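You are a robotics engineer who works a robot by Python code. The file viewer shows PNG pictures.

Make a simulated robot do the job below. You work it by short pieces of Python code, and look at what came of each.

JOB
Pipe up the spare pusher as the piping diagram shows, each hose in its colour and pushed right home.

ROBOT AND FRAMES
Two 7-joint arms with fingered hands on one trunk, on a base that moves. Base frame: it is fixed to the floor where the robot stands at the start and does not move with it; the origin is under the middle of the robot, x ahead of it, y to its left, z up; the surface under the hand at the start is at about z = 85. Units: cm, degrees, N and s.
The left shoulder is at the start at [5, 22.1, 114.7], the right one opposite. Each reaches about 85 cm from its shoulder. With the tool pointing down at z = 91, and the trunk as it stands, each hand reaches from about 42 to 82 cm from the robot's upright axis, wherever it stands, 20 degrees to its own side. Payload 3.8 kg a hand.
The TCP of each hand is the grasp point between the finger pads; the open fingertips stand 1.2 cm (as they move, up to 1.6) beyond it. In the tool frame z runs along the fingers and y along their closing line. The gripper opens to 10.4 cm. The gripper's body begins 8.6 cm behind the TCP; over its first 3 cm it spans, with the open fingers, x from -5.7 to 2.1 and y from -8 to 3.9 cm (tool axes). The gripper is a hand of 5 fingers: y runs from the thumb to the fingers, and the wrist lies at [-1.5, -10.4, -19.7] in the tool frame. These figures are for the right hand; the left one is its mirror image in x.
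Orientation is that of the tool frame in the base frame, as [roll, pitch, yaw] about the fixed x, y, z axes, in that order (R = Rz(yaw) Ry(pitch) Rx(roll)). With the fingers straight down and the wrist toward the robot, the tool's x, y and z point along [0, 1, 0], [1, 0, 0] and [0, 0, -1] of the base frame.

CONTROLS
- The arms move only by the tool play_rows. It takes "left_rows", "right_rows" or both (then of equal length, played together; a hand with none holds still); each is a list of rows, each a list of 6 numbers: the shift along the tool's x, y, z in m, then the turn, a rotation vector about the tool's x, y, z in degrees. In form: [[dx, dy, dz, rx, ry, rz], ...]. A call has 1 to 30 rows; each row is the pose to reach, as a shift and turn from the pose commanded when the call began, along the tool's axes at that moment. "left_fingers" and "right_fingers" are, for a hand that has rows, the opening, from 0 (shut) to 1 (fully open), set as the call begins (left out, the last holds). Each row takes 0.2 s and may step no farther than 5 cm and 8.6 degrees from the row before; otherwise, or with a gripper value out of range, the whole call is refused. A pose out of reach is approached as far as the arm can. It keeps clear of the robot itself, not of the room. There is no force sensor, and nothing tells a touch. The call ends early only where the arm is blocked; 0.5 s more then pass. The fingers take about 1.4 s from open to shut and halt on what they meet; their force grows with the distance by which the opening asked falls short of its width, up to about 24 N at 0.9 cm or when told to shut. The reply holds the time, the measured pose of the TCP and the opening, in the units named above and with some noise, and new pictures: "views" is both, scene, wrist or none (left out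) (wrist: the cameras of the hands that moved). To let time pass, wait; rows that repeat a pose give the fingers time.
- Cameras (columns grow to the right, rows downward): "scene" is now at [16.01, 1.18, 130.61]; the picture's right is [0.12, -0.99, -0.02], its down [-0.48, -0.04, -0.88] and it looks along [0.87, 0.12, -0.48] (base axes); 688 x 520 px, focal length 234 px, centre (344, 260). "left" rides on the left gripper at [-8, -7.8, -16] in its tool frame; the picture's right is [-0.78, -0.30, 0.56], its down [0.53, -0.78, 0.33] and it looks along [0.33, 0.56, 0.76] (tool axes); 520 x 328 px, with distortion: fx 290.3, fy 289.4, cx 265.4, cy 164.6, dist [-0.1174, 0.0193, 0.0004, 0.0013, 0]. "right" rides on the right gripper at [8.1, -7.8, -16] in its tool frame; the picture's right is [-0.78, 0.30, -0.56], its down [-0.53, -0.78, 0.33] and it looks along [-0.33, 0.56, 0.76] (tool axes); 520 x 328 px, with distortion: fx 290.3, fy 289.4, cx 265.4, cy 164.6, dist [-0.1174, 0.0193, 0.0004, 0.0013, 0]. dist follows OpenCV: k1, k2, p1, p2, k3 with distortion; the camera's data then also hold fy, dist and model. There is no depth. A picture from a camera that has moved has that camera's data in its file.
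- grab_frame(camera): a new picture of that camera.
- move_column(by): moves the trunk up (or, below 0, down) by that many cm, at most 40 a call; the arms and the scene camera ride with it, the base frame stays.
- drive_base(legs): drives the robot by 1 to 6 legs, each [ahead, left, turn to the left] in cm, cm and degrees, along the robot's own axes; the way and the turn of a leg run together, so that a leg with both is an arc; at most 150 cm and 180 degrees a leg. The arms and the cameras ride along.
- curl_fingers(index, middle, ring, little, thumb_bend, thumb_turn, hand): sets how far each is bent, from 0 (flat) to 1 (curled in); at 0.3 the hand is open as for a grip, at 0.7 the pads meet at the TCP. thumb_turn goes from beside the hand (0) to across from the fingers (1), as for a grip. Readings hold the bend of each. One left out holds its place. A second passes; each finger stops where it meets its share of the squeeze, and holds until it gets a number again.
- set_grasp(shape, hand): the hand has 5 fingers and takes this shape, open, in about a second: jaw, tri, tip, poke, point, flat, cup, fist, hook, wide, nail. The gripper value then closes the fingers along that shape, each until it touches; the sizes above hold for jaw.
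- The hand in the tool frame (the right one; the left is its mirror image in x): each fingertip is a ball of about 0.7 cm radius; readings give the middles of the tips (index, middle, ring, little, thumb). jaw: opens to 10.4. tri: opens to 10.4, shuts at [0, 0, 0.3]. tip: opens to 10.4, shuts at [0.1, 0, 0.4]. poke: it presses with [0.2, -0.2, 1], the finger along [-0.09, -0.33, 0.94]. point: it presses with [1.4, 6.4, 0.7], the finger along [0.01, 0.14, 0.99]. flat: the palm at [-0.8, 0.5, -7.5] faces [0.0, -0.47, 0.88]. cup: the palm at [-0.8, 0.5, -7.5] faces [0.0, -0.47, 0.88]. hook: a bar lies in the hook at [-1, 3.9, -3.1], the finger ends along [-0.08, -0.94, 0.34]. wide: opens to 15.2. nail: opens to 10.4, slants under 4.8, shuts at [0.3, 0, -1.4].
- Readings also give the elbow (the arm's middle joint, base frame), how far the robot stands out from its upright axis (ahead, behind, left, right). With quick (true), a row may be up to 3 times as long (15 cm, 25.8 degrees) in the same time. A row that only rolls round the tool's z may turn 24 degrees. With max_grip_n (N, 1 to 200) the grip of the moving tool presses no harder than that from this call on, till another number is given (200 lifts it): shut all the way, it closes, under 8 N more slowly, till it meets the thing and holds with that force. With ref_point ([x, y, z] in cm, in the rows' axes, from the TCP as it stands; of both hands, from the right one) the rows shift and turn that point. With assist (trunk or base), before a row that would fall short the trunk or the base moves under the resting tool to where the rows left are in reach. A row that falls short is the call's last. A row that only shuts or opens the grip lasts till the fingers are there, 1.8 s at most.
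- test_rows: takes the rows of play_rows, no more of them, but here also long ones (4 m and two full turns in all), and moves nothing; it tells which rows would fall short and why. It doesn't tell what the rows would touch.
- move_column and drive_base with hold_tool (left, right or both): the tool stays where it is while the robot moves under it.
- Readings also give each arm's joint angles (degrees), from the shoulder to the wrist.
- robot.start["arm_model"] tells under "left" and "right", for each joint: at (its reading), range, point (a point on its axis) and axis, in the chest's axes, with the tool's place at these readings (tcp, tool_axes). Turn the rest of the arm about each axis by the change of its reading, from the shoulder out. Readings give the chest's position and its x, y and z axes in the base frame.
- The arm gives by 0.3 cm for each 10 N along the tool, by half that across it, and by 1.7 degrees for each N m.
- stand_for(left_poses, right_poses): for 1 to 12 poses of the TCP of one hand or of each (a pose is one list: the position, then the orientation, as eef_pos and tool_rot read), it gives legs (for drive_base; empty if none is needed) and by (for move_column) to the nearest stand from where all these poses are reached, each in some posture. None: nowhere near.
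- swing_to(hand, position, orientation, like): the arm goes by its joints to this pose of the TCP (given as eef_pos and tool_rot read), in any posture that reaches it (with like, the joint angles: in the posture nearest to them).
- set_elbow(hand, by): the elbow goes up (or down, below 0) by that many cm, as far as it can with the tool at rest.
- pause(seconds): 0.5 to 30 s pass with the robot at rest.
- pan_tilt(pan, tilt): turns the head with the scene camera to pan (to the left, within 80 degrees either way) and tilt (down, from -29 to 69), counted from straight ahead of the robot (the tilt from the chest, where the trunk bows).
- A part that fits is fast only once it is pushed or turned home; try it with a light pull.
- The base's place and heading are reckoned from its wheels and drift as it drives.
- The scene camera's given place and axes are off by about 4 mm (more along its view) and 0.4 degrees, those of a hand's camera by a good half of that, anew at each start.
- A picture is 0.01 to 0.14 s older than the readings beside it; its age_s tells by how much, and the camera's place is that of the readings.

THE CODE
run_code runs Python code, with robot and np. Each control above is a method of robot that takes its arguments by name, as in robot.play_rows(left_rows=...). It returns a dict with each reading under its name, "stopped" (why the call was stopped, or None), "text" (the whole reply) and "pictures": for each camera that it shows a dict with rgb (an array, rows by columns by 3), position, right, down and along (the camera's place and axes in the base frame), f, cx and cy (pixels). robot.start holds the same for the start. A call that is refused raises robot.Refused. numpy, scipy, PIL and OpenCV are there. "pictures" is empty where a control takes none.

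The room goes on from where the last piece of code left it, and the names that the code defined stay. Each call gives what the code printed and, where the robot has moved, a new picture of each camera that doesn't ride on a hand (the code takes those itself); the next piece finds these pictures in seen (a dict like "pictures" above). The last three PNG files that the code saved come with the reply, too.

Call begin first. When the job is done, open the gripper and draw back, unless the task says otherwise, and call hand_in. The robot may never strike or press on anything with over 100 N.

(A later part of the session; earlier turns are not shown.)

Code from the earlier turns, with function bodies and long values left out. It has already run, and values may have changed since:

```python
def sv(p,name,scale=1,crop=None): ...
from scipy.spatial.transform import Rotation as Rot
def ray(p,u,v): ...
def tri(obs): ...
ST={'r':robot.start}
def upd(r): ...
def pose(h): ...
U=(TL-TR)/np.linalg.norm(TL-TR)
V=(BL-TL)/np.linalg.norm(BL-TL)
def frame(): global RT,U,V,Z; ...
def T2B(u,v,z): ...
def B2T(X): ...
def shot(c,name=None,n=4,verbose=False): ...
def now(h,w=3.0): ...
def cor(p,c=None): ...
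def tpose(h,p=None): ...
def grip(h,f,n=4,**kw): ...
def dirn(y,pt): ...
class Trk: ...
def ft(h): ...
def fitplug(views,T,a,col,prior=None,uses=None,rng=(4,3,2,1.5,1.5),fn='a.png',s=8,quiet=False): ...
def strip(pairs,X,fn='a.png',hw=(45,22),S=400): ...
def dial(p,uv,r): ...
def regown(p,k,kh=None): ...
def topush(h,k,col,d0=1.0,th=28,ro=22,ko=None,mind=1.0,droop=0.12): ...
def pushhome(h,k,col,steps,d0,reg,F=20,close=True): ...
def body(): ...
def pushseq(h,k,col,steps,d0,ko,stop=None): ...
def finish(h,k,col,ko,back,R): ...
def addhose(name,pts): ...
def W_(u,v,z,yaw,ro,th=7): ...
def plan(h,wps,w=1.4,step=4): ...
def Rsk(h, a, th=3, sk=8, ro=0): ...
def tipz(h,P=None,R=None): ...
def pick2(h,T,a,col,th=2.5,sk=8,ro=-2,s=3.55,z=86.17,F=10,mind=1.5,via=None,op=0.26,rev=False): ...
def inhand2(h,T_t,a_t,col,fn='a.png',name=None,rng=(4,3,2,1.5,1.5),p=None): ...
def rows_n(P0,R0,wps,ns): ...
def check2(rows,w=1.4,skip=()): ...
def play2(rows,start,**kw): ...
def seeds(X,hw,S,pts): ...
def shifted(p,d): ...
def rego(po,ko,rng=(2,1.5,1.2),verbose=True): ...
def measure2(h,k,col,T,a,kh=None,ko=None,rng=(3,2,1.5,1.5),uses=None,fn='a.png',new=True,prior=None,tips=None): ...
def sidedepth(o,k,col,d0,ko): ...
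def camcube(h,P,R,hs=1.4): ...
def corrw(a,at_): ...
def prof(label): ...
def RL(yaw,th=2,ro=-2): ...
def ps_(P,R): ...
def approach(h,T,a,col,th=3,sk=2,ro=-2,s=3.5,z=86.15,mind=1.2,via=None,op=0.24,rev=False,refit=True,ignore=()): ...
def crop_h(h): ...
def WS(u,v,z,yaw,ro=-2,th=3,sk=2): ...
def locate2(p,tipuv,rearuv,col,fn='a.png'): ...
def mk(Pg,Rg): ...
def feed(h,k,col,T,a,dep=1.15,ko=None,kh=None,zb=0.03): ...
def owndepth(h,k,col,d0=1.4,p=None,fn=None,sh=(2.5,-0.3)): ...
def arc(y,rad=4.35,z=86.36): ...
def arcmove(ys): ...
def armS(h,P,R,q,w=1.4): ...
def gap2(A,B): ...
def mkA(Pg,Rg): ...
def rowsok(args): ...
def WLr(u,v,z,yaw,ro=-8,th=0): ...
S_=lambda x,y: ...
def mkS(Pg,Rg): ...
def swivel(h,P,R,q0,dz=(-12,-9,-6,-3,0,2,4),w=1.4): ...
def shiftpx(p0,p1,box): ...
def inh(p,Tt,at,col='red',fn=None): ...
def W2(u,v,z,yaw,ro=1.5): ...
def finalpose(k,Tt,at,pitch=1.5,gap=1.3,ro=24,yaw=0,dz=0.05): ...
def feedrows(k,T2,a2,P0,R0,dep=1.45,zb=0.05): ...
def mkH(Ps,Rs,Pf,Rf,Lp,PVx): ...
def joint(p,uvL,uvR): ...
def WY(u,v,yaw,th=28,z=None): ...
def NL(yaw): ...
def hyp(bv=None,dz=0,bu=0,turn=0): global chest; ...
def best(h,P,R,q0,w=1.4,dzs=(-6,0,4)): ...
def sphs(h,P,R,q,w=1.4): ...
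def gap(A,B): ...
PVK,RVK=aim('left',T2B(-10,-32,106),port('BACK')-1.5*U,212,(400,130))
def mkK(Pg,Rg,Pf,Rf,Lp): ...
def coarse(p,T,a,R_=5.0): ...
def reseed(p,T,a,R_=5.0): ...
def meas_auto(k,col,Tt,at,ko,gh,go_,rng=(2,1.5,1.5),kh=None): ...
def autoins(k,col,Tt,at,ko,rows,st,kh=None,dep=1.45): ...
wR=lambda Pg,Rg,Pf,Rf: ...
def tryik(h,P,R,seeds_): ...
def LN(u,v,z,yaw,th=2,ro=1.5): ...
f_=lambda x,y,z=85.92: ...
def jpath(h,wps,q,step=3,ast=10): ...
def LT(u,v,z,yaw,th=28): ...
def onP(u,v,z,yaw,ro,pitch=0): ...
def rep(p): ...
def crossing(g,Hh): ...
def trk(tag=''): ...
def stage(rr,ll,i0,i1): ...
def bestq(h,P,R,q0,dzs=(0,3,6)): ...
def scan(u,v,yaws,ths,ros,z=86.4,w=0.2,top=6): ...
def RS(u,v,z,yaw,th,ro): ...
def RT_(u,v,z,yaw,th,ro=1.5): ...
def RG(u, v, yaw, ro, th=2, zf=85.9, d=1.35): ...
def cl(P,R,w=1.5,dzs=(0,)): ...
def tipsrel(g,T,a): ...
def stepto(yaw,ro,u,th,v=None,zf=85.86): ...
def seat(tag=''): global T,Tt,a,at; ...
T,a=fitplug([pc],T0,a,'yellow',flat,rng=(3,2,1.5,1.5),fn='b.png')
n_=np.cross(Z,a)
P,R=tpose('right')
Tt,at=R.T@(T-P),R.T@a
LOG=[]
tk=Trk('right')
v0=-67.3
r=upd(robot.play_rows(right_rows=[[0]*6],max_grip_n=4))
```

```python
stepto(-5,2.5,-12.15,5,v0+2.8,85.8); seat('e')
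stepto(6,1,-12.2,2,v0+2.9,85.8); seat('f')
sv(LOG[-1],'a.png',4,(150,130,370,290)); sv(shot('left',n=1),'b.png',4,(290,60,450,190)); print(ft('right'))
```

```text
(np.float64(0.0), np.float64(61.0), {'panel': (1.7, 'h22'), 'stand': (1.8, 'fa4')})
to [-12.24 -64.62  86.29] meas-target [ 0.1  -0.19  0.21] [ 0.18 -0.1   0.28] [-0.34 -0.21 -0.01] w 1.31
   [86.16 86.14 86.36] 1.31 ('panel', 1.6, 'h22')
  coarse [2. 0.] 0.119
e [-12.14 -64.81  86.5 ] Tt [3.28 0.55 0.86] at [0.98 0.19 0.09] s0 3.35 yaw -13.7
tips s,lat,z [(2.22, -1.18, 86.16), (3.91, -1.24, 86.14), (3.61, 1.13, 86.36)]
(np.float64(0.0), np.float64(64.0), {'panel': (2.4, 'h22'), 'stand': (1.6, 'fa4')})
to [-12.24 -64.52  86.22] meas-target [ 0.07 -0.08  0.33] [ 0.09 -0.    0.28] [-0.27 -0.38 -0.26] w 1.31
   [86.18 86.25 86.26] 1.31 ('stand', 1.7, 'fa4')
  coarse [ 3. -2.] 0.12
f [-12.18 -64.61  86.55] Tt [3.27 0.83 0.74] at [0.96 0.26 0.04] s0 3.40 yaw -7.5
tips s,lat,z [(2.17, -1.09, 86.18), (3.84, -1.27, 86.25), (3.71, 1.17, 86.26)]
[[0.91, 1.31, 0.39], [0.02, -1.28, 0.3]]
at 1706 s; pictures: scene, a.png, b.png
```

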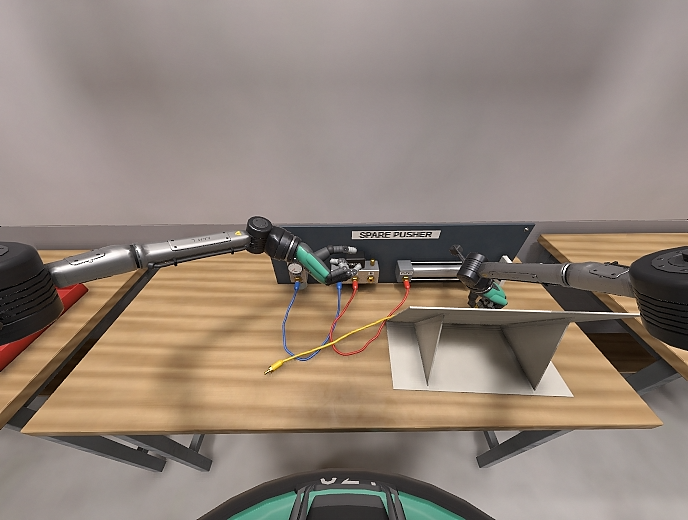

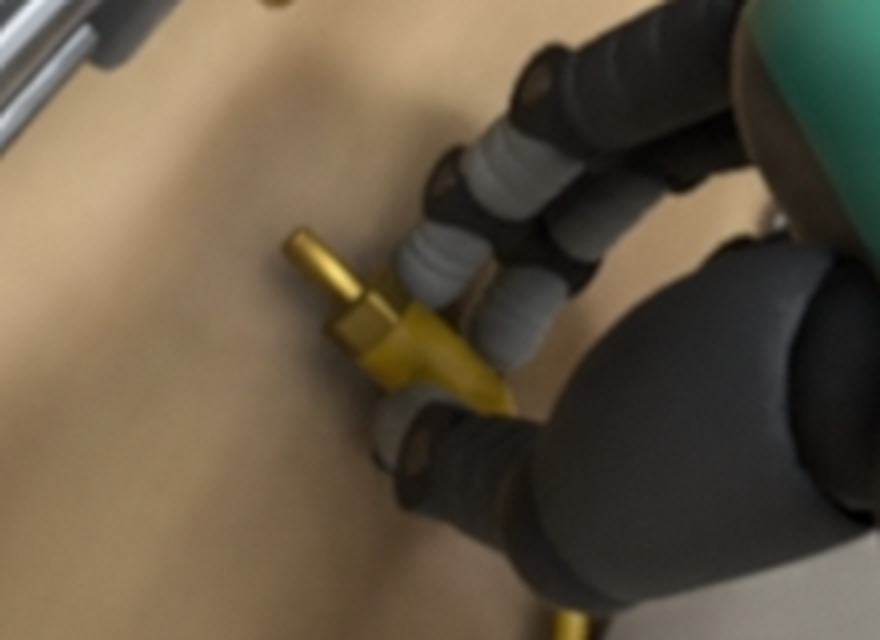

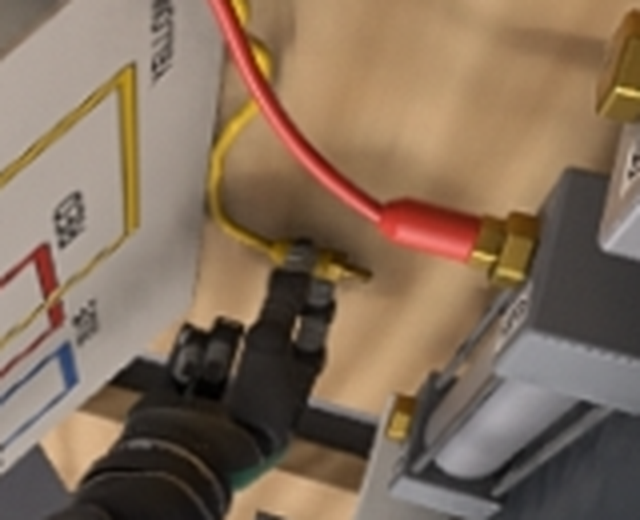

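```python
P,R=tk.est(); tk.to(P+0.4*U,step=0.2); seat('g')
r=upd(robot.play_rows(right_rows=[[0]*6],right_fingers=0.15)); print(r['right_gripper_width'],r['time'],pose('right')[0])
r=upd(robot.play_rows(right_rows=[[0]*6]*3,right_fingers=0,max_grip_n=6)); print(r['right_gripper_width'],r['time'])
seat('h'); print(ft('right'))
sv(LOG[-1],'a.png',4,(150,130,370,290)); sv(shot('left',n=1),'b.png',6,(310,100,410,170))
```

```text
to [-11.83 -64.56  86.32] meas-target [-0.21  0.03  0.09] [-0.09  0.01  0.32] [-0.18 -0.18 -0.36] w 1.25
  coarse [2.5 3.5] 0.126
g [-12.04 -64.53  86.41] Tt [3.18 0.63 0.6 ] at [0.97 0.23 0.04] s0 3.27 yaw -5.8
tips s,lat,z [(2.14, -1.31, 86.08), (3.74, -1.44, 86.04), (3.72, 1.16, 86.05)]
1.45 1708.0 [ 78.96 -63.19  86.25]
1.39 1709.2
  coarse [ 5.5 -3.5] 0.122
h [-11.72 -64.41  86.1 ] Tt [3.18 1.01 0.3 ] at [0.95 0.32 0.03] s0 3.35 yaw -10.4
tips s,lat,z [(2.08, -1.32, 85.71), (3.79, -1.33, 85.69), (3.73, 1.28, 85.85)]
[[0.78, 1.61, 0.4], [0.04, -1.38, 0.27]]
at 1709 s; pictures: scene, a.png, b.png
```

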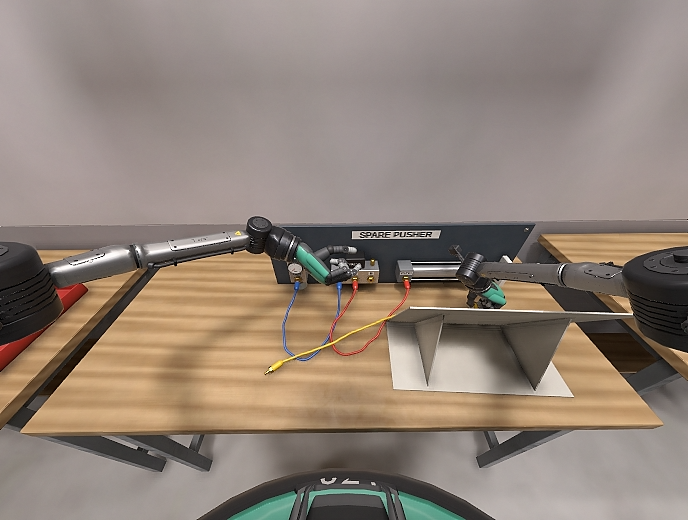

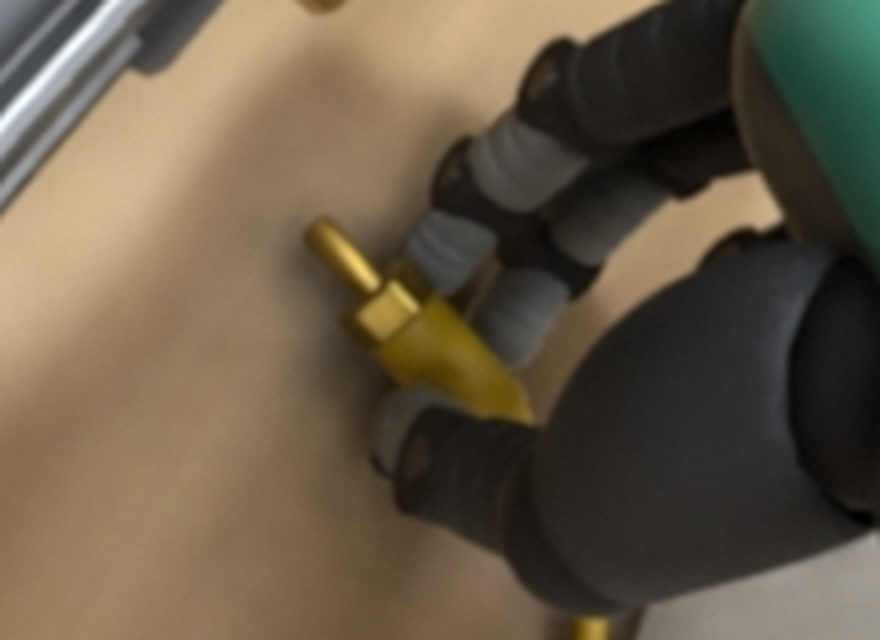

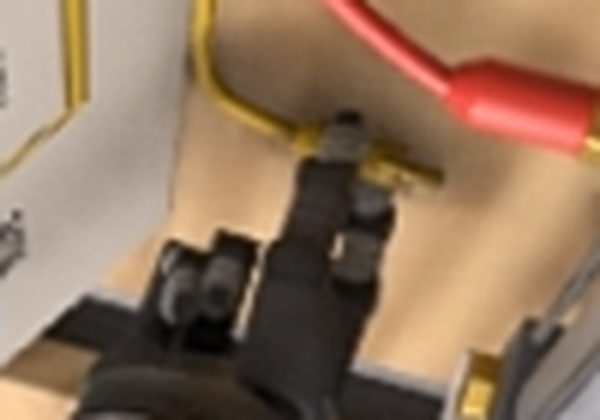

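```python
grip('right',0,4,max_grip_n=13); seat('i'); print(np.array(ST['r']['right_fingertips']))
sv(LOG[-1],'a.png',4,(150,130,370,290)); sv(shot('left',n=2),'b.png',6,(310,100,410,170)); now('right',1.3)
```

```text
grip 1.35 [0.64, 0.68, 1.0, 1.0, 0.65, 1.0] [[0.85, 1.5, 0.43], [-0.83, 1.05, 0.37], [0.06, -1.28, 0.28]]
  coarse [1. 3.] 0.126
i [-11.74 -64.4   86.06] Tt [3.16 0.82 0.23] at [0.96 0.28 0.03] s0 3.30 yaw -8.3
tips s,lat,z [(2.03, -1.29, 85.64), (3.77, -1.32, 85.64), (3.56, 1.16, 85.8)]
[[ 0.85  1.5   0.43]
 [-0.83  1.05  0.37]
 [-2.57 -0.52 -6.53]
 [-3.7  -0.62 -7.05]
 [ 0.06 -1.28  0.28]]
  now [-11.72 -64.5   86.21] {'panel': (1.8, 'h22'), 'reg': (38.9, 'h21'), 'valve': (19.3, 'h22'), 'cyl': (4.2, 'h14'), 'stand': (1.6, 'fa4'), 'blue': (29.5, 'h21'), 'red': (12.7, 'h21'), 'table': (-0.2, 'h1'), 'wall': (24.8, 'h22'), 'arm': (21.4, '21-1')}
at 1710 s; pictures: scene, a.png, b.png
```

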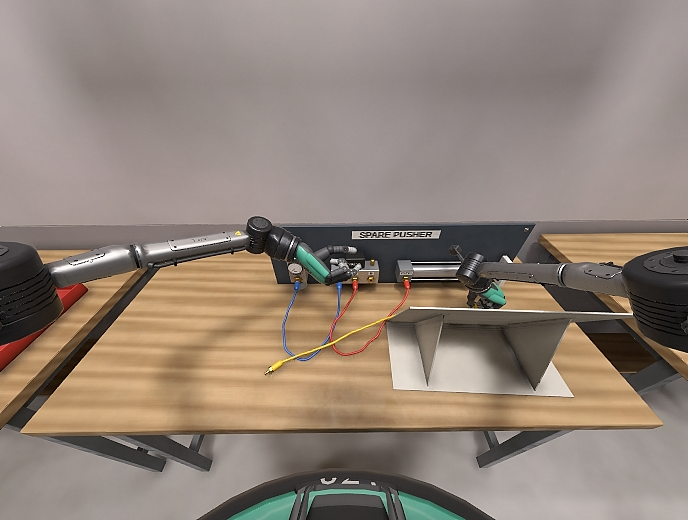

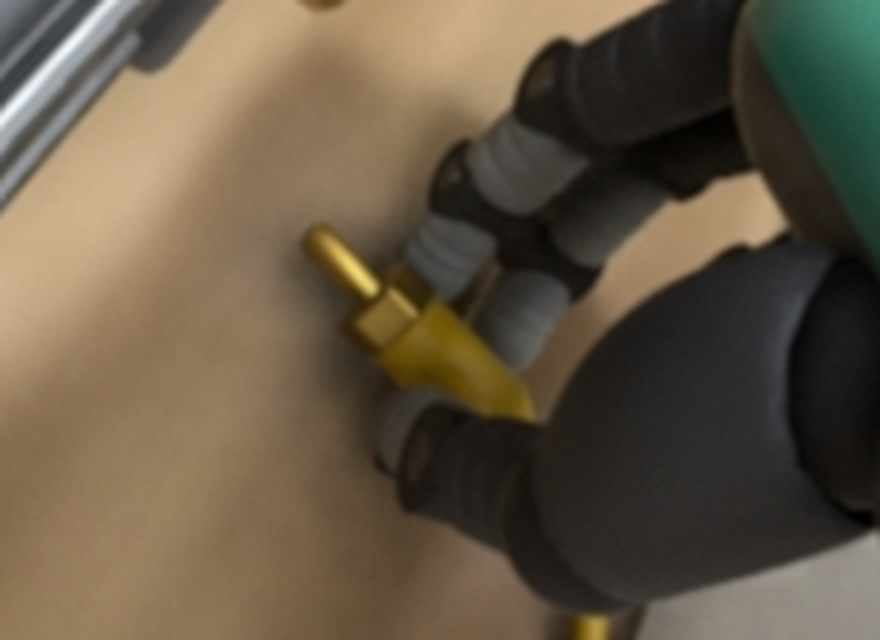

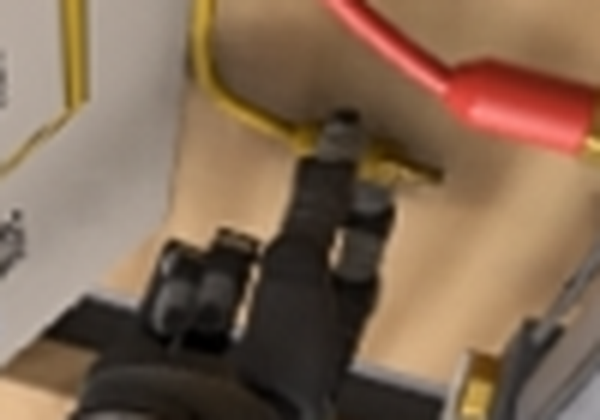

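```python
q0=np.array(ST['r']['right_joint angles'],float)
for ro in (0,4,8,12,16,20,24):
    for gap in (1.7,-0.5):
        Pf,Rf=finalpose('BACK',Tt,at,1.5,gap,ro,0,0.1); Pf=Pf+0.17*V
        cc=camcube('right',Pf,Rf)
        print(ro,gap,B2T(Pf).round(1),'cam u max %.1f z min %.1f'%(cc[:,0].max(),cc[:,2].min()),cl(Pf,Rf,1.3))
P,R=pose('right'); cc=camcube('right',P,R); print('now',cc[:,0].max(),cc[:,2].min())
```

```text
0 1.7 [-10.9 -64.9  92.6] cam u max -4.0 z min 107.8 (np.float64(0.0), np.float64(75.0), {'panel': (2.8, 'h22')})
0 -0.5 [ -8.7 -64.9  92.6] cam u max -1.8 z min 107.8 (np.float64(0.0), np.float64(67.0), {'panel': (0.7, 'h22'), 'cyl': (1.1, 'h3')})
4 1.7 [-10.9 -64.9  92.6] cam u max -4.0 z min 108.6 (np.float64(0.0), np.float64(74.0), {})
4 -0.5 [ -8.7 -64.9  92.6] cam u max -1.8 z min 108.6 (np.float64(0.0), np.float64(67.0), {'panel': (0.8, 'h22'), 'cyl': (1.1, 'h3')})
8 1.7 [-10.9 -64.9  92.6] cam u max -4.0 z min 109.2 (np.float64(0.0), np.float64(74.0), {})
8 -0.5 [ -8.7 -64.9  92.6] cam u max -1.8 z min 109.2 (np.float64(0.0), np.float64(66.0), {'panel': (1.1, 'h22'), 'cyl': (1.1, 'h3')})
12 1.7 [-10.9 -64.9  92.6] cam u max -4.0 z min 109.8 (np.float64(0.0), np.float64(73.0), {})
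12 -0.5 [ -8.7 -64.9  92.6] cam u max -1.8 z min 109.8 (np.float64(0.0), np.float64(65.0), {'panel': (1.3, 'h22'), 'cyl': (1.2, 'h3')})
16 1.7 [-10.9 -64.9  92.6] cam u max -4.0 z min 110.3 (np.float64(0.0), np.float64(72.0), {})
16 -0.5 [ -8.7 -64.9  92.6] cam u max -1.8 z min 110.3 (np.float64(0.0), np.float64(64.0), {'panel': (1.6, 'h22'), 'cyl': (1.2, 'h3')})
20 1.7 [-10.9 -64.9  92.6] cam u max -4.0 z min 110.7 (np.float64(0.0), np.float64(70.0), {'cyl': (2.8, 'h14')})
20 -0.5 [ -8.7 -64.9  92.6] cam u max -1.8 z min 110.7 (np.float64(0.0), np.float64(62.0), {'panel': (1.7, 'h22'), 'cyl': (1.2, 'h3')})
24 1.7 [-10.9 -64.9  92.6] cam u max -4.0 z min 111.0 (np.float64(0.0), np.float64(68.0), {'cyl': (2.4, 'h14')})
24 -0.5 [ -8.7 -64.9  92.6] cam u max -1.8 z min 111.0 (np.float64(0.0), np.float64(60.0), {'panel': (1.9, 'h22'), 'cyl': (1.2, 'h14')})
now -2.8618598211040944 101.44721669495583
at 1710 s; pictures: none, as the robot has not moved
```

```python
trk('0')
tk=Trk('right'); P,R=tk.est(); tk.to(P+[0,0,0.8],step=0.25); trk('1'); print(ft('right'))
P,R=tk.est(); tk.to(P+[0,0,1.4]+0.1*U,step=0.4); trk('2'); print(ft('right'))
sv(LOG[-1],'a.png',4,(150,130,370,290)); sv(shot('left',n=2),'b.png',4,(290,60,450,190))
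```

```text
0 1710.2 [226.76 186.92 250.   210.35 271.5  231.83] [3.17 0.82] 0.281 1.35 [ 1.5   0.43  1.05  0.37 -1.28  0.28]
to [-11.73 -64.45  86.93] meas-target [-0.   -0.04 -0.29] [-0.13 -0.03 -0.08] [ 0.1   0.02 -0.05] w 1.32
1 1711.3 [226.84 186.73 249.95 210.3  271.35 231.95] [3.17 0.84] 0.287 1.32 [ 1.5   0.43  1.05  0.37 -1.28  0.28]
[[0.85, 1.5, 0.43], [0.06, -1.28, 0.28]]
to [-11.67 -64.47  88.24] meas-target [-0.17  0.07 -0.01] [-0.04  0.1  -0.01] [ 0.12 -0.04 -0.09] w 1.32
2 1712.4 [226.57 187.51 250.06 210.63 271.72 231.79] [3.16 0.78] 0.267 1.32 [ 1.49  0.23  1.05  0.37 -1.28  0.28]
[[0.78, 1.49, 0.23], [0.06, -1.28, 0.28]]
at 1713 s; pictures: scene, a.png, b.png
```

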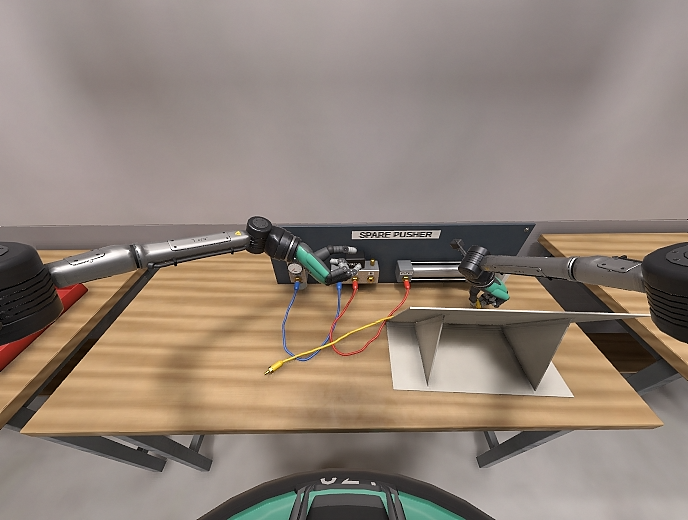

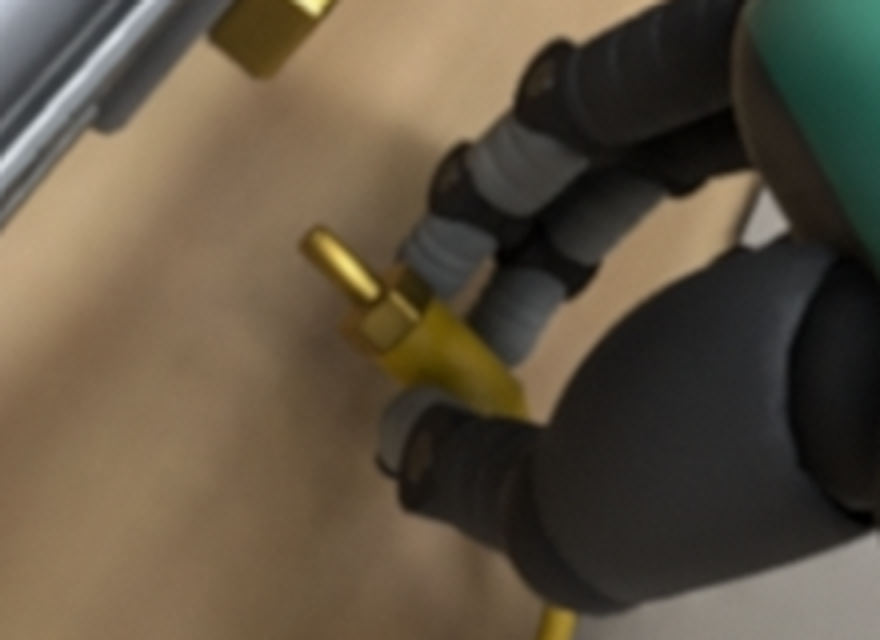

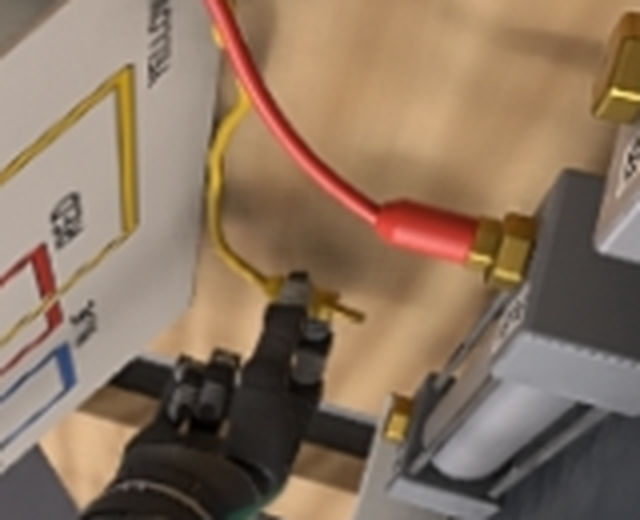

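```python
print(B2T(PVK))
for ro in (6,10,14,18):
    Pf,Rf=finalpose('BACK',Tt,at,1.5,1.7,ro,0,0.1); Pf=Pf+0.17*V
    print('ro',ro)
    check2({'right':[(Pf,Rf),(Pf,Rf),(Pf+2.3*U,Rf)],'left':[(PVK+V*12+[0,0,2],RVK),(PVK,RVK),(PVK,RVK)]})
```

```text
[-14.54 -50.98 106.37]
ro 6
0 ('r', [-10.9, -64.9, 92.6], np.float64(0.0), {}) ('l', [-14.5, -39.0, 108.4], np.float64(0.0), {}) arm 11.7
1 ('r', [-10.9, -64.9, 92.6], np.float64(0.0), {}) ('l', [-14.5, -51.0, 106.4], np.float64(0.0), {}) arm 2.4
2 ('r', [-8.6, -64.9, 92.6], np.float64(0.0), {'panel': (0.9, 'h22'), 'cyl': (1.0, 'h3')}) ('l', [-14.5, -51.0, 106.4], np.float64(0.0), {}) arm 2.2
{'right': array([  89.14,   44.13, -120.41,   66.89, -114.33,   62.83,  -67.9 ]), 'left': array([ 77.42,  -2.24, -99.63,  51.32, -25.28,  38.55, -32.85])}
ro 10
0 ('r', [-10.9, -64.9, 92.6], np.float64(0.0), {}) ('l', [-14.5, -39.0, 108.4], np.float64(0.0), {}) arm 13.3
1 ('r', [-10.9, -64.9, 92.6], np.float64(0.0), {}) ('l', [-14.5, -51.0, 106.4], np.float64(0.0), {}) arm 3.7
2 ('r', [-8.6, -64.9, 92.6], np.float64(0.0), {'panel': (1.1, 'h22'), 'cyl': (1.1, 'h3')}) ('l', [-14.5, -51.0, 106.4], np.float64(0.0), {}) arm 3.6
{'right': array([  88.66,   45.66, -118.79,   66.15, -110.93,   60.68,  -71.26]), 'left': array([ 77.42,  -2.24, -99.63,  51.32, -25.28,  38.55, -32.85])}
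ro 14
0 ('r', [-10.9, -64.9, 92.6], np.float64(0.0), {}) ('l', [-14.5, -39.0, 108.4], np.float64(0.0), {}) arm 14.8
1 ('r', [-10.9, -64.9, 92.6], np.float64(0.0), {}) ('l', [-14.5, -51.0, 106.4], np.float64(0.0), {}) arm 5.0
2 ('r', [-8.6, -64.9, 92.6], np.float64(0.0), {'panel': (1.4, 'h22'), 'cyl': (1.1, 'h3')}) ('l', [-14.5, -51.0, 106.4], np.float64(0.0), {}) arm 5.0
{'right': array([  87.94,   47.02, -117.02,   65.05, -107.18,   58.77,  -75.01]), 'left': array([ 77.42,  -2.24, -99.63,  51.32, -25.28,  38.55, -32.85])}
ro 18
0 ('r', [-10.9, -64.9, 92.6], np.float64(0.0), {}) ('l', [-14.5, -39.0, 108.4], np.float64(0.0), {}) arm 16.3
1 ('r', [-10.9, -64.9, 92.6], np.float64(0.0), {}) ('l', [-14.5, -51.0, 106.4], np.float64(0.0), {}) arm 6.3
2 ('r', [-8.6, -64.9, 92.6], np.float64(0.0), {'panel': (1.6, 'h22'), 'cyl': (1.1, 'h3')}) ('l', [-14.5, -51.0, 106.4], np.float64(0.0), {}) arm 6.4
{'right': array([  86.94,   48.17, -115.04,   63.61, -103.09,   57.15,  -79.16]), 'left': array([ 77.42,  -2.24, -99.63,  51.32, -25.28,  38.55, -32.85])}
at 1713 s; pictures: none, as the robot has not moved
```

```python
Pf,Rf=finalpose('BACK',Tt,at,1.5,2.3,10,0,0.1); Pf=Pf+0.17*V
P,R=tk.est(); Rm_=R@Rot.from_rotvec(0.5*Rot.from_matrix(R.T@Rf).as_rotvec()).as_matrix()
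tk.to((P+Pf)/2,Rm_,step=0.4,astep=2); trk('3'); print(ft('right'))
px,T1,a1=inh(LOG[-1],Tt,at,'yellow')
if np.linalg.norm(T1-Tt)<0.25:
    tk.to(Pf,Rf,step=0.4,astep=2); trk('4'); print(ft('right'))
sv(LOG[-1],'a.png',4,(150,130,370,290)); sv(shot('left',n=2),'b.png',4,(290,60,450,190)); now('right',1.3)
```

```text
to [-11.58 -64.68  90.43] meas-target [-0.1   0.09 -0.09] [-0.11 -0.03  0.04] [0.18 0.07 0.03] w 1.36
3 1718.7 [229.89 189.48 252.06 213.9  272.66 236.43] [2.9  0.79] 0.328 1.36 [ 1.48  0.27  1.01  0.33 -1.31  0.22]
[[0.76, 1.48, 0.27], [0.01, -1.31, 0.22]]
  now [-11.69 -64.71  90.47] {'panel': (2.7, 'h22'), 'reg': (41.6, 'h21'), 'valve': (22.0, 'h22'), 'cyl': (4.3, 'h5'), 'stand': (4.2, 'fa5'), 'blue': (33.7, 'h21'), 'red': (16.9, 'h8'), 'table': (3.9, 'h1'), 'wall': (25.7, 'h22'), 'arm': (23.4, '21-1')}
at 1719 s; pictures: scene, a.png, b.png
```

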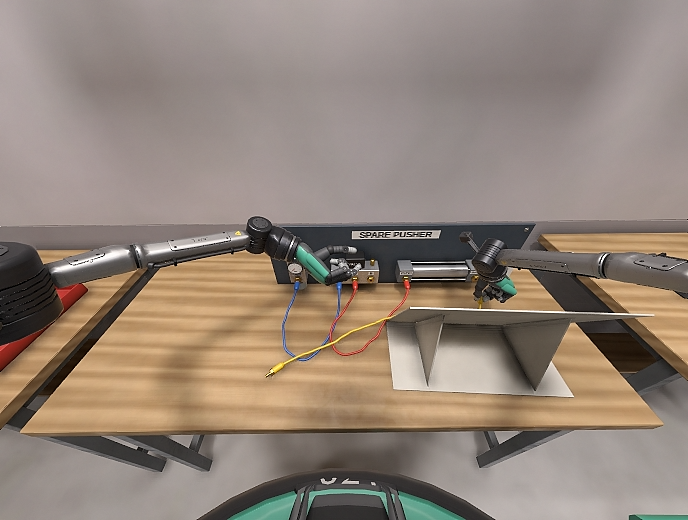

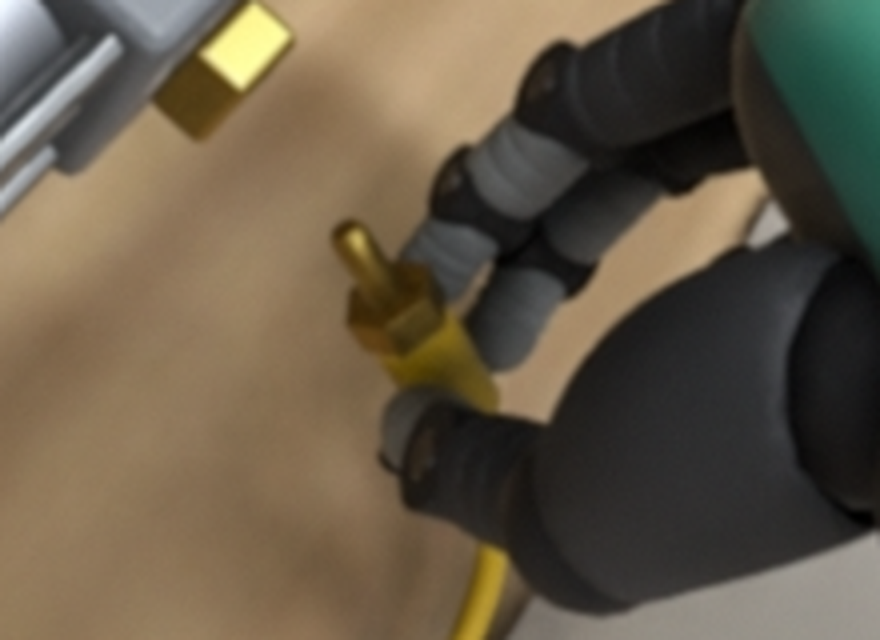

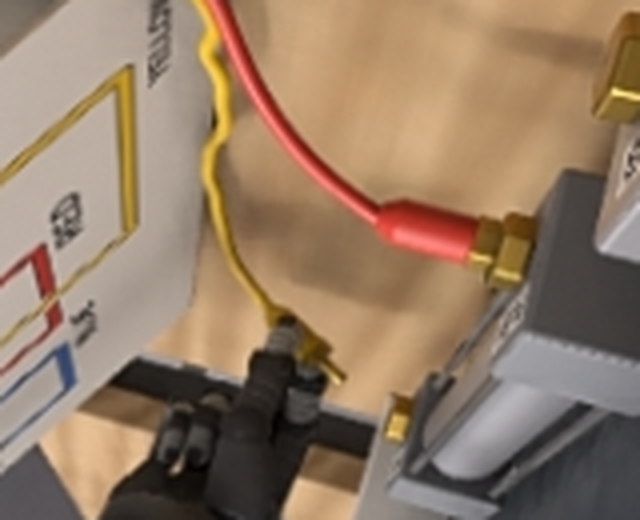

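```python
gA=shot('right',n=1); gB=shot('left',n=1); fA=np.array(ST['r']['right_fingertips'])
Pd,Rd=RG(-11.9,-64.4,6,1,2,zf=85.8,d=1.25)
tk.to(Pd+[0,0,1.3],Rd,step=0.5,astep=2.5); g=shot('right',n=1); LOG.append(g); print(np.array(ST['r']['right_fingertips'])[[0,1,4]],ST['r']['time'])
sv(g,'a.png',4,(150,130,370,290)); sv(shot('left',n=2),'b.png',4,(290,60,450,190)); sv(gA,'c.png',4,(150,130,370,290))
```

```text
to [-11.94 -64.52  87.52] meas-target [ 0.04  0.03 -0.04] [ 0.04  0.02 -0.08] [ 0.08 -0.2   0.28] w 1.15
[[ 0.89  1.42  0.49]
 [-0.8   1.01  0.33]
 [ 0.04 -1.23  0.39]] 1721.1
at 1721 s; pictures: scene, a.png, b.png, c.png
```

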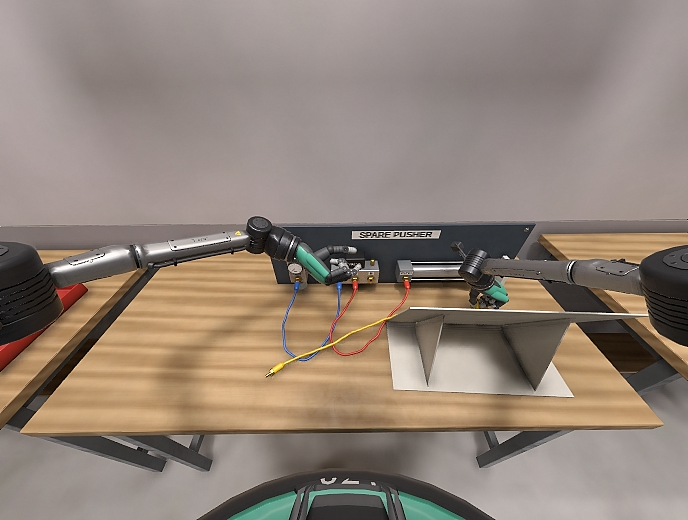

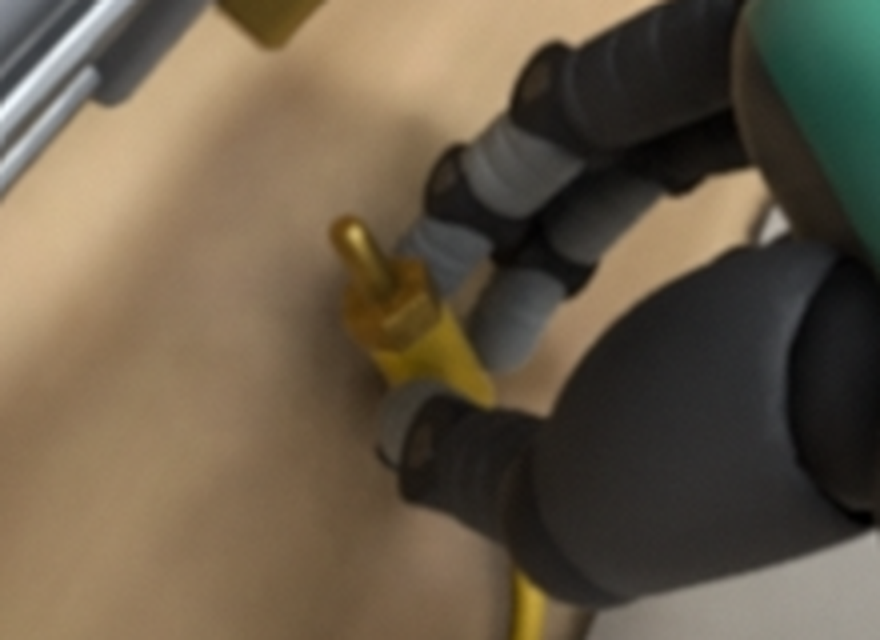

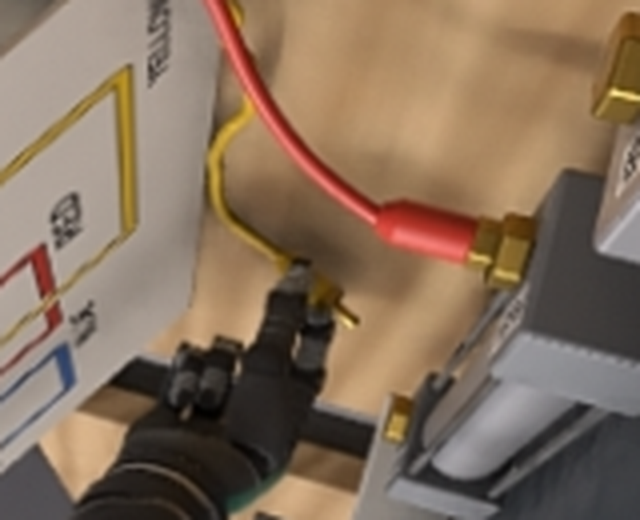

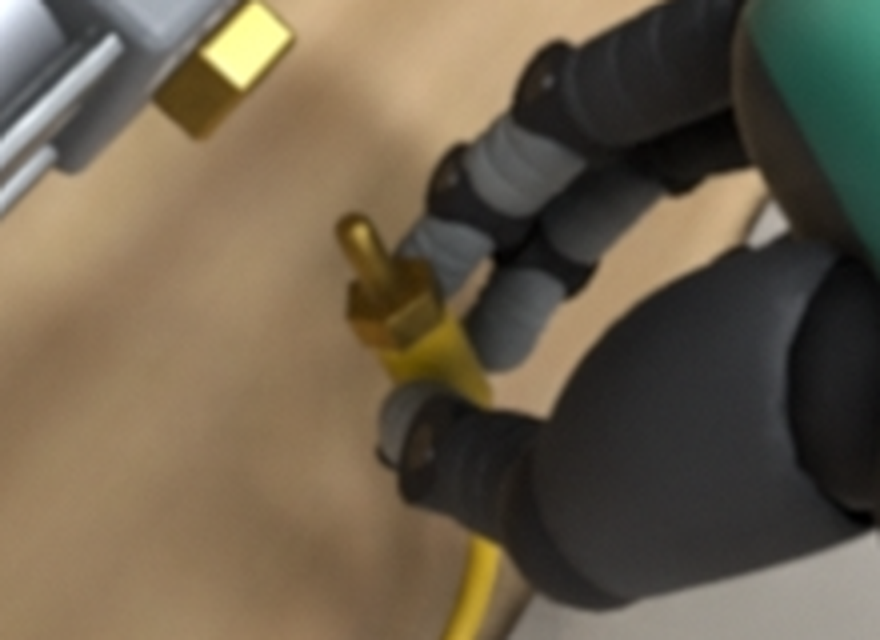

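```python
g=shot('right',n=2); gl=shot('left',n=3)
P,R=tpose('right',g); pc=cor(g); pl=cor(gl)
# seeds
tip_r=(150+346/4,130+216/4); tip_l=(290+357/4,60+325/4)
T1,e=tri([(pc,*tip_r),(pl,*tip_l)]); print(B2T(T1),e,R.T@(T1-P))
o,d=ray(pc,*tip_r); T0=o+d*((T1-o)@d)/(d@d)
a0=T0-(P+R@np.array([0,-0.1,0.3])); print(np.linalg.norm(a0)); a0/=np.linalg.norm(a0)
prior=lambda T,a:np.r_[((T-T0)@d)/0.3]
T,a=fitplug([pc],T0,a0,'yellow',prior,rng=(3,2,1.5,1.5),fn='a.png'); print(R.T@(T-P),R.T@a); tipsrel(g,T,a)
sv(gl,'b.png',4,(260,0,450,190)); sv(shot('scene',n=3),'c.png',4,(250,260,520,400))
```

```text
[ -8.73 -64.83  88.41] [0.13 0.13] [ 3.13  0.78 -0.82]
3.3427396722094738
plug tip [ -8.71 -64.42  88.96] yaw,pitch [-0.15 32.42] n [47] sd [0.04 0.19 0.31 2.41 2.7 ]
[ 3.23  0.37 -1.36] [ 0.86  0.11 -0.51]
tips s,lat,z [(2.81, -1.13, 87.0), (4.22, -1.0, 87.1), (3.79, 0.98, 87.11)]
at 1721 s; pictures: a.png, b.png, c.png
```

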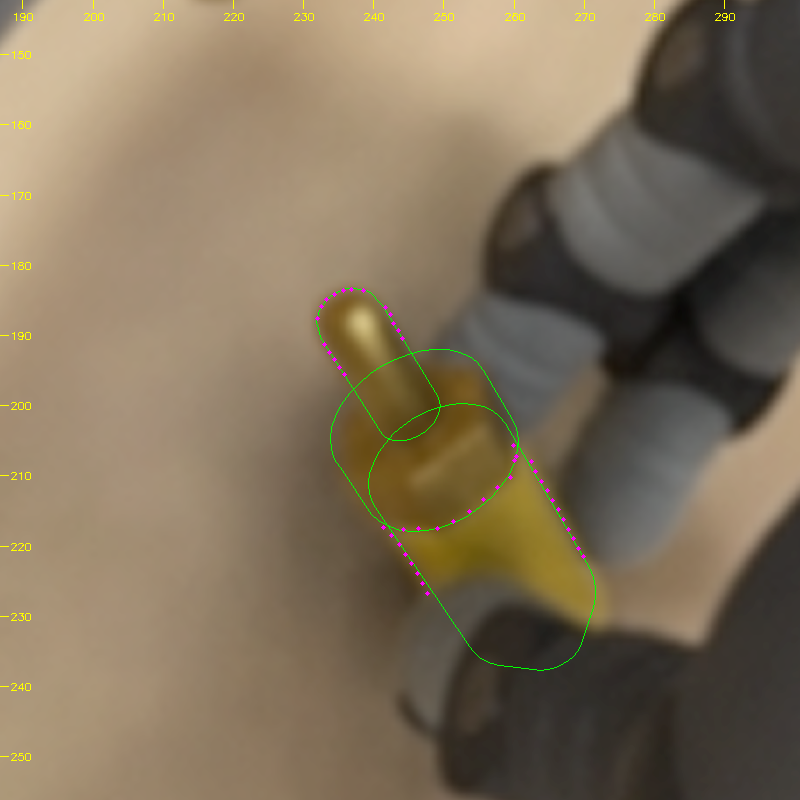

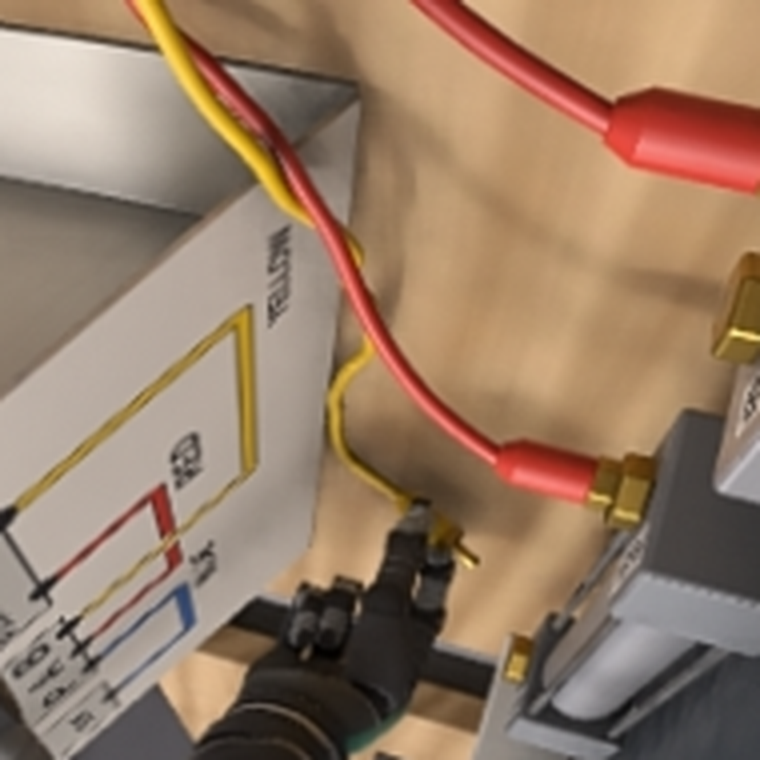

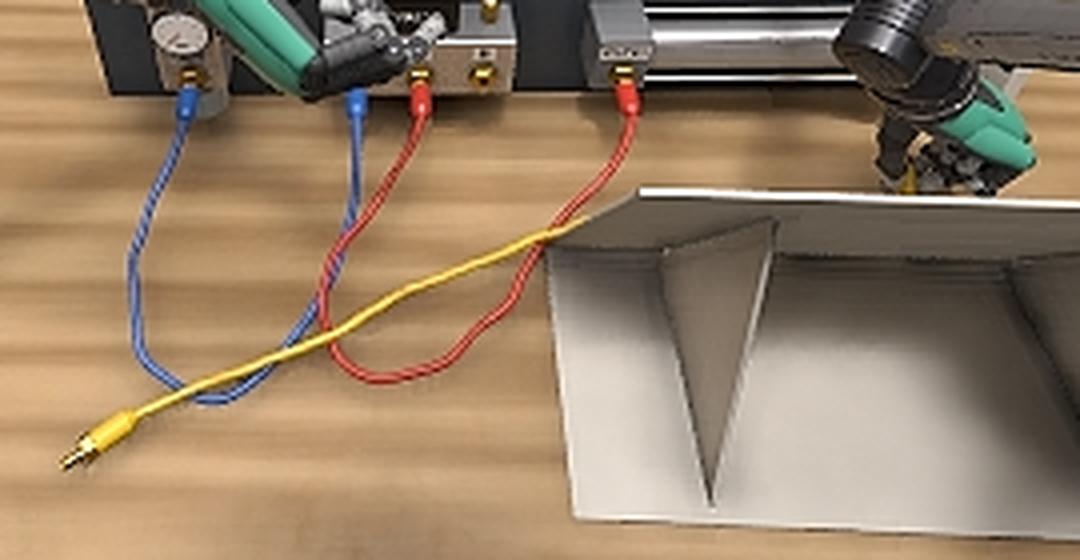

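```python
seq=[]
for dz in (0.45,0.4,0.35):
    P,R=tk.est(); tk.to(P-[0,0,dz],step=0.25); g=shot('right',n=1); LOG.append(g); seq.append((g,shot('left',n=1))); print(np.array(ST['r']['right_fingertips'])[[0,1,4]].ravel(),tipz('right'))
strip(seq,T2B(-10.8,-64.5,86.2),'a.png',hw=(45,22),S=400)
```

```text
to [-11.94 -64.52  87.06] meas-target [0.09 0.07 0.04] [ 0.14 -0.02  0.14] [ 0.11 -0.25  0.26] w 1.15
[ 0.89  1.42  0.49 -0.8   1.01  0.33  0.04 -1.23  0.39] [86.62 86.72 86.73]
to [-11.93 -64.51  86.65] meas-target [0.13 0.1  0.17] [ 0.09 -0.01  0.17] [ 0.07 -0.24  0.27] w 1.15
[ 0.89  1.42  0.49 -0.8   1.01  0.33  0.04 -1.23  0.39] [86.35 86.45 86.46]
to [-11.91 -64.48  86.35] meas-target [ 0.22 -0.05  0.34] [0.1  0.06 0.32] [-0.18  0.05 -0.31] w 1.21
[ 0.89  1.42  0.49 -0.8   1.01  0.33  0.04 -1.23  0.39] [86.22 86.32 86.33]
at 1723 s; pictures: scene, a.png
```

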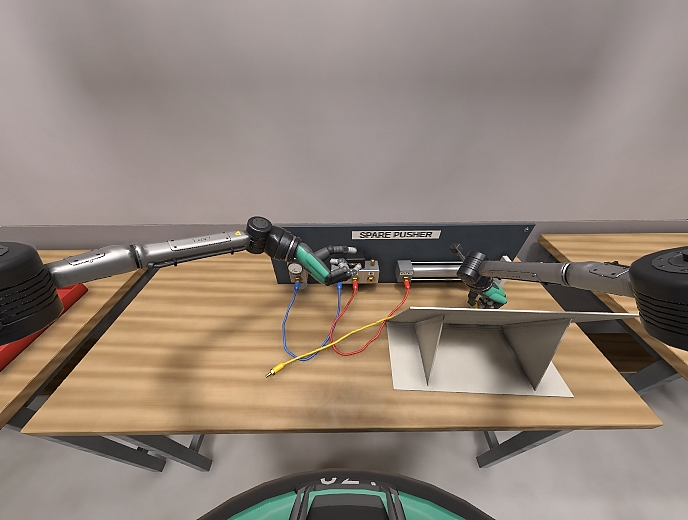

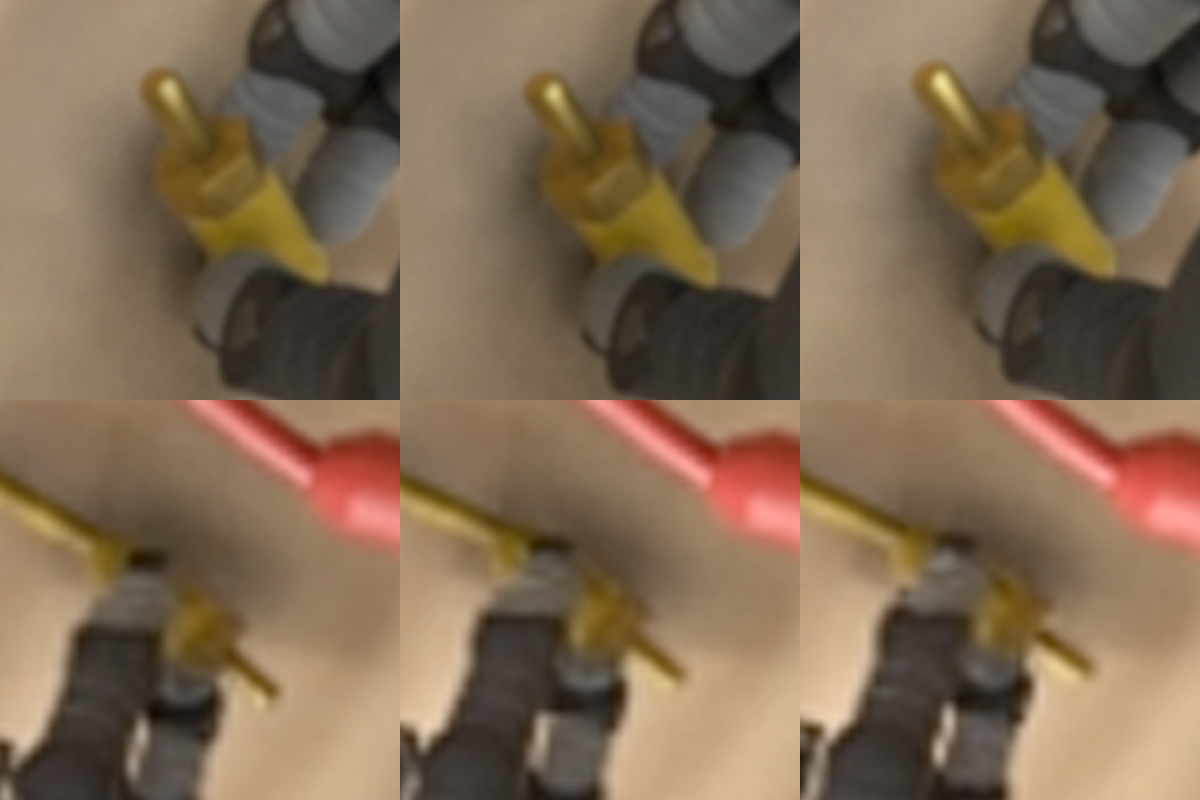

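```python
def fts(h): r=ST['r']; print('  ',h,r[h+'_gripper_width'],r[h+'_bend'],np.array(r[h+'_fingertips'])[[0,1,4]].tolist(),r['time'])
upd(robot.set_grasp(shape='tri',hand='left')); fts('left')
grip('left',0.125,6); fts('left')
r=upd(robot.curl_fingers(index=0.63,hand='left')); fts('left'); print(r['text'][:300])
r=upd(robot.curl_fingers(index=0.66,middle=0.64,hand='left')); fts('left')
r=upd(robot.curl_fingers(middle=0.65,hand='left')); fts('left')
r=upd(robot.curl_fingers(thumb_bend=0.64,hand='left')); fts('left')
grip('left',0.125,3); fts('left'); fts('right')
```

```text
left 9.57 [0.32, 0.35, 0.95, 0.96, 0.33, 0.98] [[-0.85, 5.55, 0.44], [0.92, 5.28, 0.41], [-0.05, -5.91, 0.2]] 1724.4
grip 1.3 [0.65, 0.65, 0.95, 0.96, 0.65, 1.0] [[-0.93, 1.35, 0.41], [0.86, 1.4, 0.31], [-0.02, -1.44, 0.31]]
   left 1.3 [0.65, 0.65, 0.95, 0.96, 0.65, 1.0] [[-0.93, 1.35, 0.41], [0.86, 1.4, 0.31], [-0.02, -1.44, 0.31]] 1727.1
   left 1.6 [0.63, 0.65, 0.95, 0.96, 0.65, 1.0] [[-0.63, 1.56, 0.43], [0.86, 1.4, 0.31], [-0.02, -1.44, 0.31]] 1728.0
time: 1728.0
left_eef_pos: [71.49, -25.11, 108.98]
left_tool_rot: [-89.0, -45.2, -153.1]
left_gripper_width: 1.6
left_shape: fingers
left_bend: [0.63, 0.65, 0.95, 0.96, 0.65, 1.0]
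left_fingertips: [[-0.63, 1.56, 0.43], [0.86, 1.4, 0.31], [2.54, -0.86, -5.48], [3.53, -0.88, -6.25], [-0.02, -1.44, 0.3
   left 1.28 [0.65, 0.64, 0.95, 0.96, 0.65, 1.0] [[-0.56, 1.24, 0.4], [1.1, 1.51, 0.47], [-0.02, -1.44, 0.31]] 1728.9
   left 1.28 [0.65, 0.65, 0.95, 0.96, 0.65, 1.0] [[-0.56, 1.24, 0.4], [1.12, 1.39, 0.45], [-0.02, -1.44, 0.31]] 1729.8
   left 1.4 [0.65, 0.65, 0.95, 0.96, 0.64, 1.0] [[-0.56, 1.24, 0.4], [1.12, 1.39, 0.45], [-0.02, -1.54, 0.3]] 1730.7
grip 1.28 [0.64, 0.65, 0.95, 0.96, 0.65, 1.0] [[-0.93, 1.36, 0.37], [0.97, 1.45, 0.36], [0.03, -1.33, 0.32]]
   left 1.28 [0.64, 0.65, 0.95, 0.96, 0.65, 1.0] [[-0.93, 1.36, 0.37], [0.97, 1.45, 0.36], [0.03, -1.33, 0.32]] 1731.6
   right 1.14 [0.65, 0.69, 1.0, 1.0, 0.66, 1.0] [[0.89, 1.37, 0.44], [-0.93, 0.91, 0.36], [0.02, -1.22, 0.24]] 1731.6
at 1732 s; pictures: scene
```

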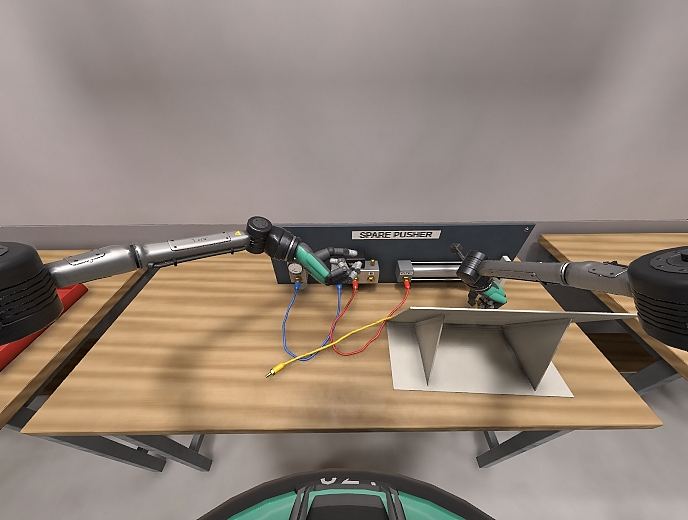

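```python
g=shot('right',n=3); gl=shot('left',n=3); LOG.append(g)
P,R=tpose('right',g); pc=cor(g)
def fitpitched(g,T,a,fn='a.png',rng=(4,3,2,1.5,1.5)):
    # tail rests on the floor: rear end of the sleeve touches
    pc=cor(g); P,R=tpose('right',g)
    prior=lambda T,a:np.r_[((T-4.5*a)[2]-0.72*np.sqrt(1-a[2]**2)-85.2)/0.05]
    T,a=fitplug([pc],T,a,'yellow',prior,rng=rng,fn=fn); print('Tt',R.T@(T-P),'at',R.T@a); tipsrel(g,T,a); return T,a
a0=dirn(-3,20); T0=P+R@np.array([0,-0.1,0.6])+3.5*a0; T0=reseed(pc,T0,a0,8)
T,a=fitpitched(g,T0,a0); sv(g,'b.png',6,(190,160,310,270)); sv(gl,'c.png',10,(340,105,400,160))
```

```text
coarse [ 3.5 -2. ] 0.12
plug tip [ -8.43 -64.39  88.14] yaw,pitch [ 1.95 30.14] n [47] sd [0.03 0.13 0.21 2.17 2.62]
Tt [ 3.3   0.28 -1.29] at [ 0.88  0.08 -0.47]
tips s,lat,z [(2.85, -1.13, 86.3), (4.44, -0.89, 86.32), (3.73, 1.02, 86.51)]
at 1732 s; pictures: a.png, b.png, c.png
```

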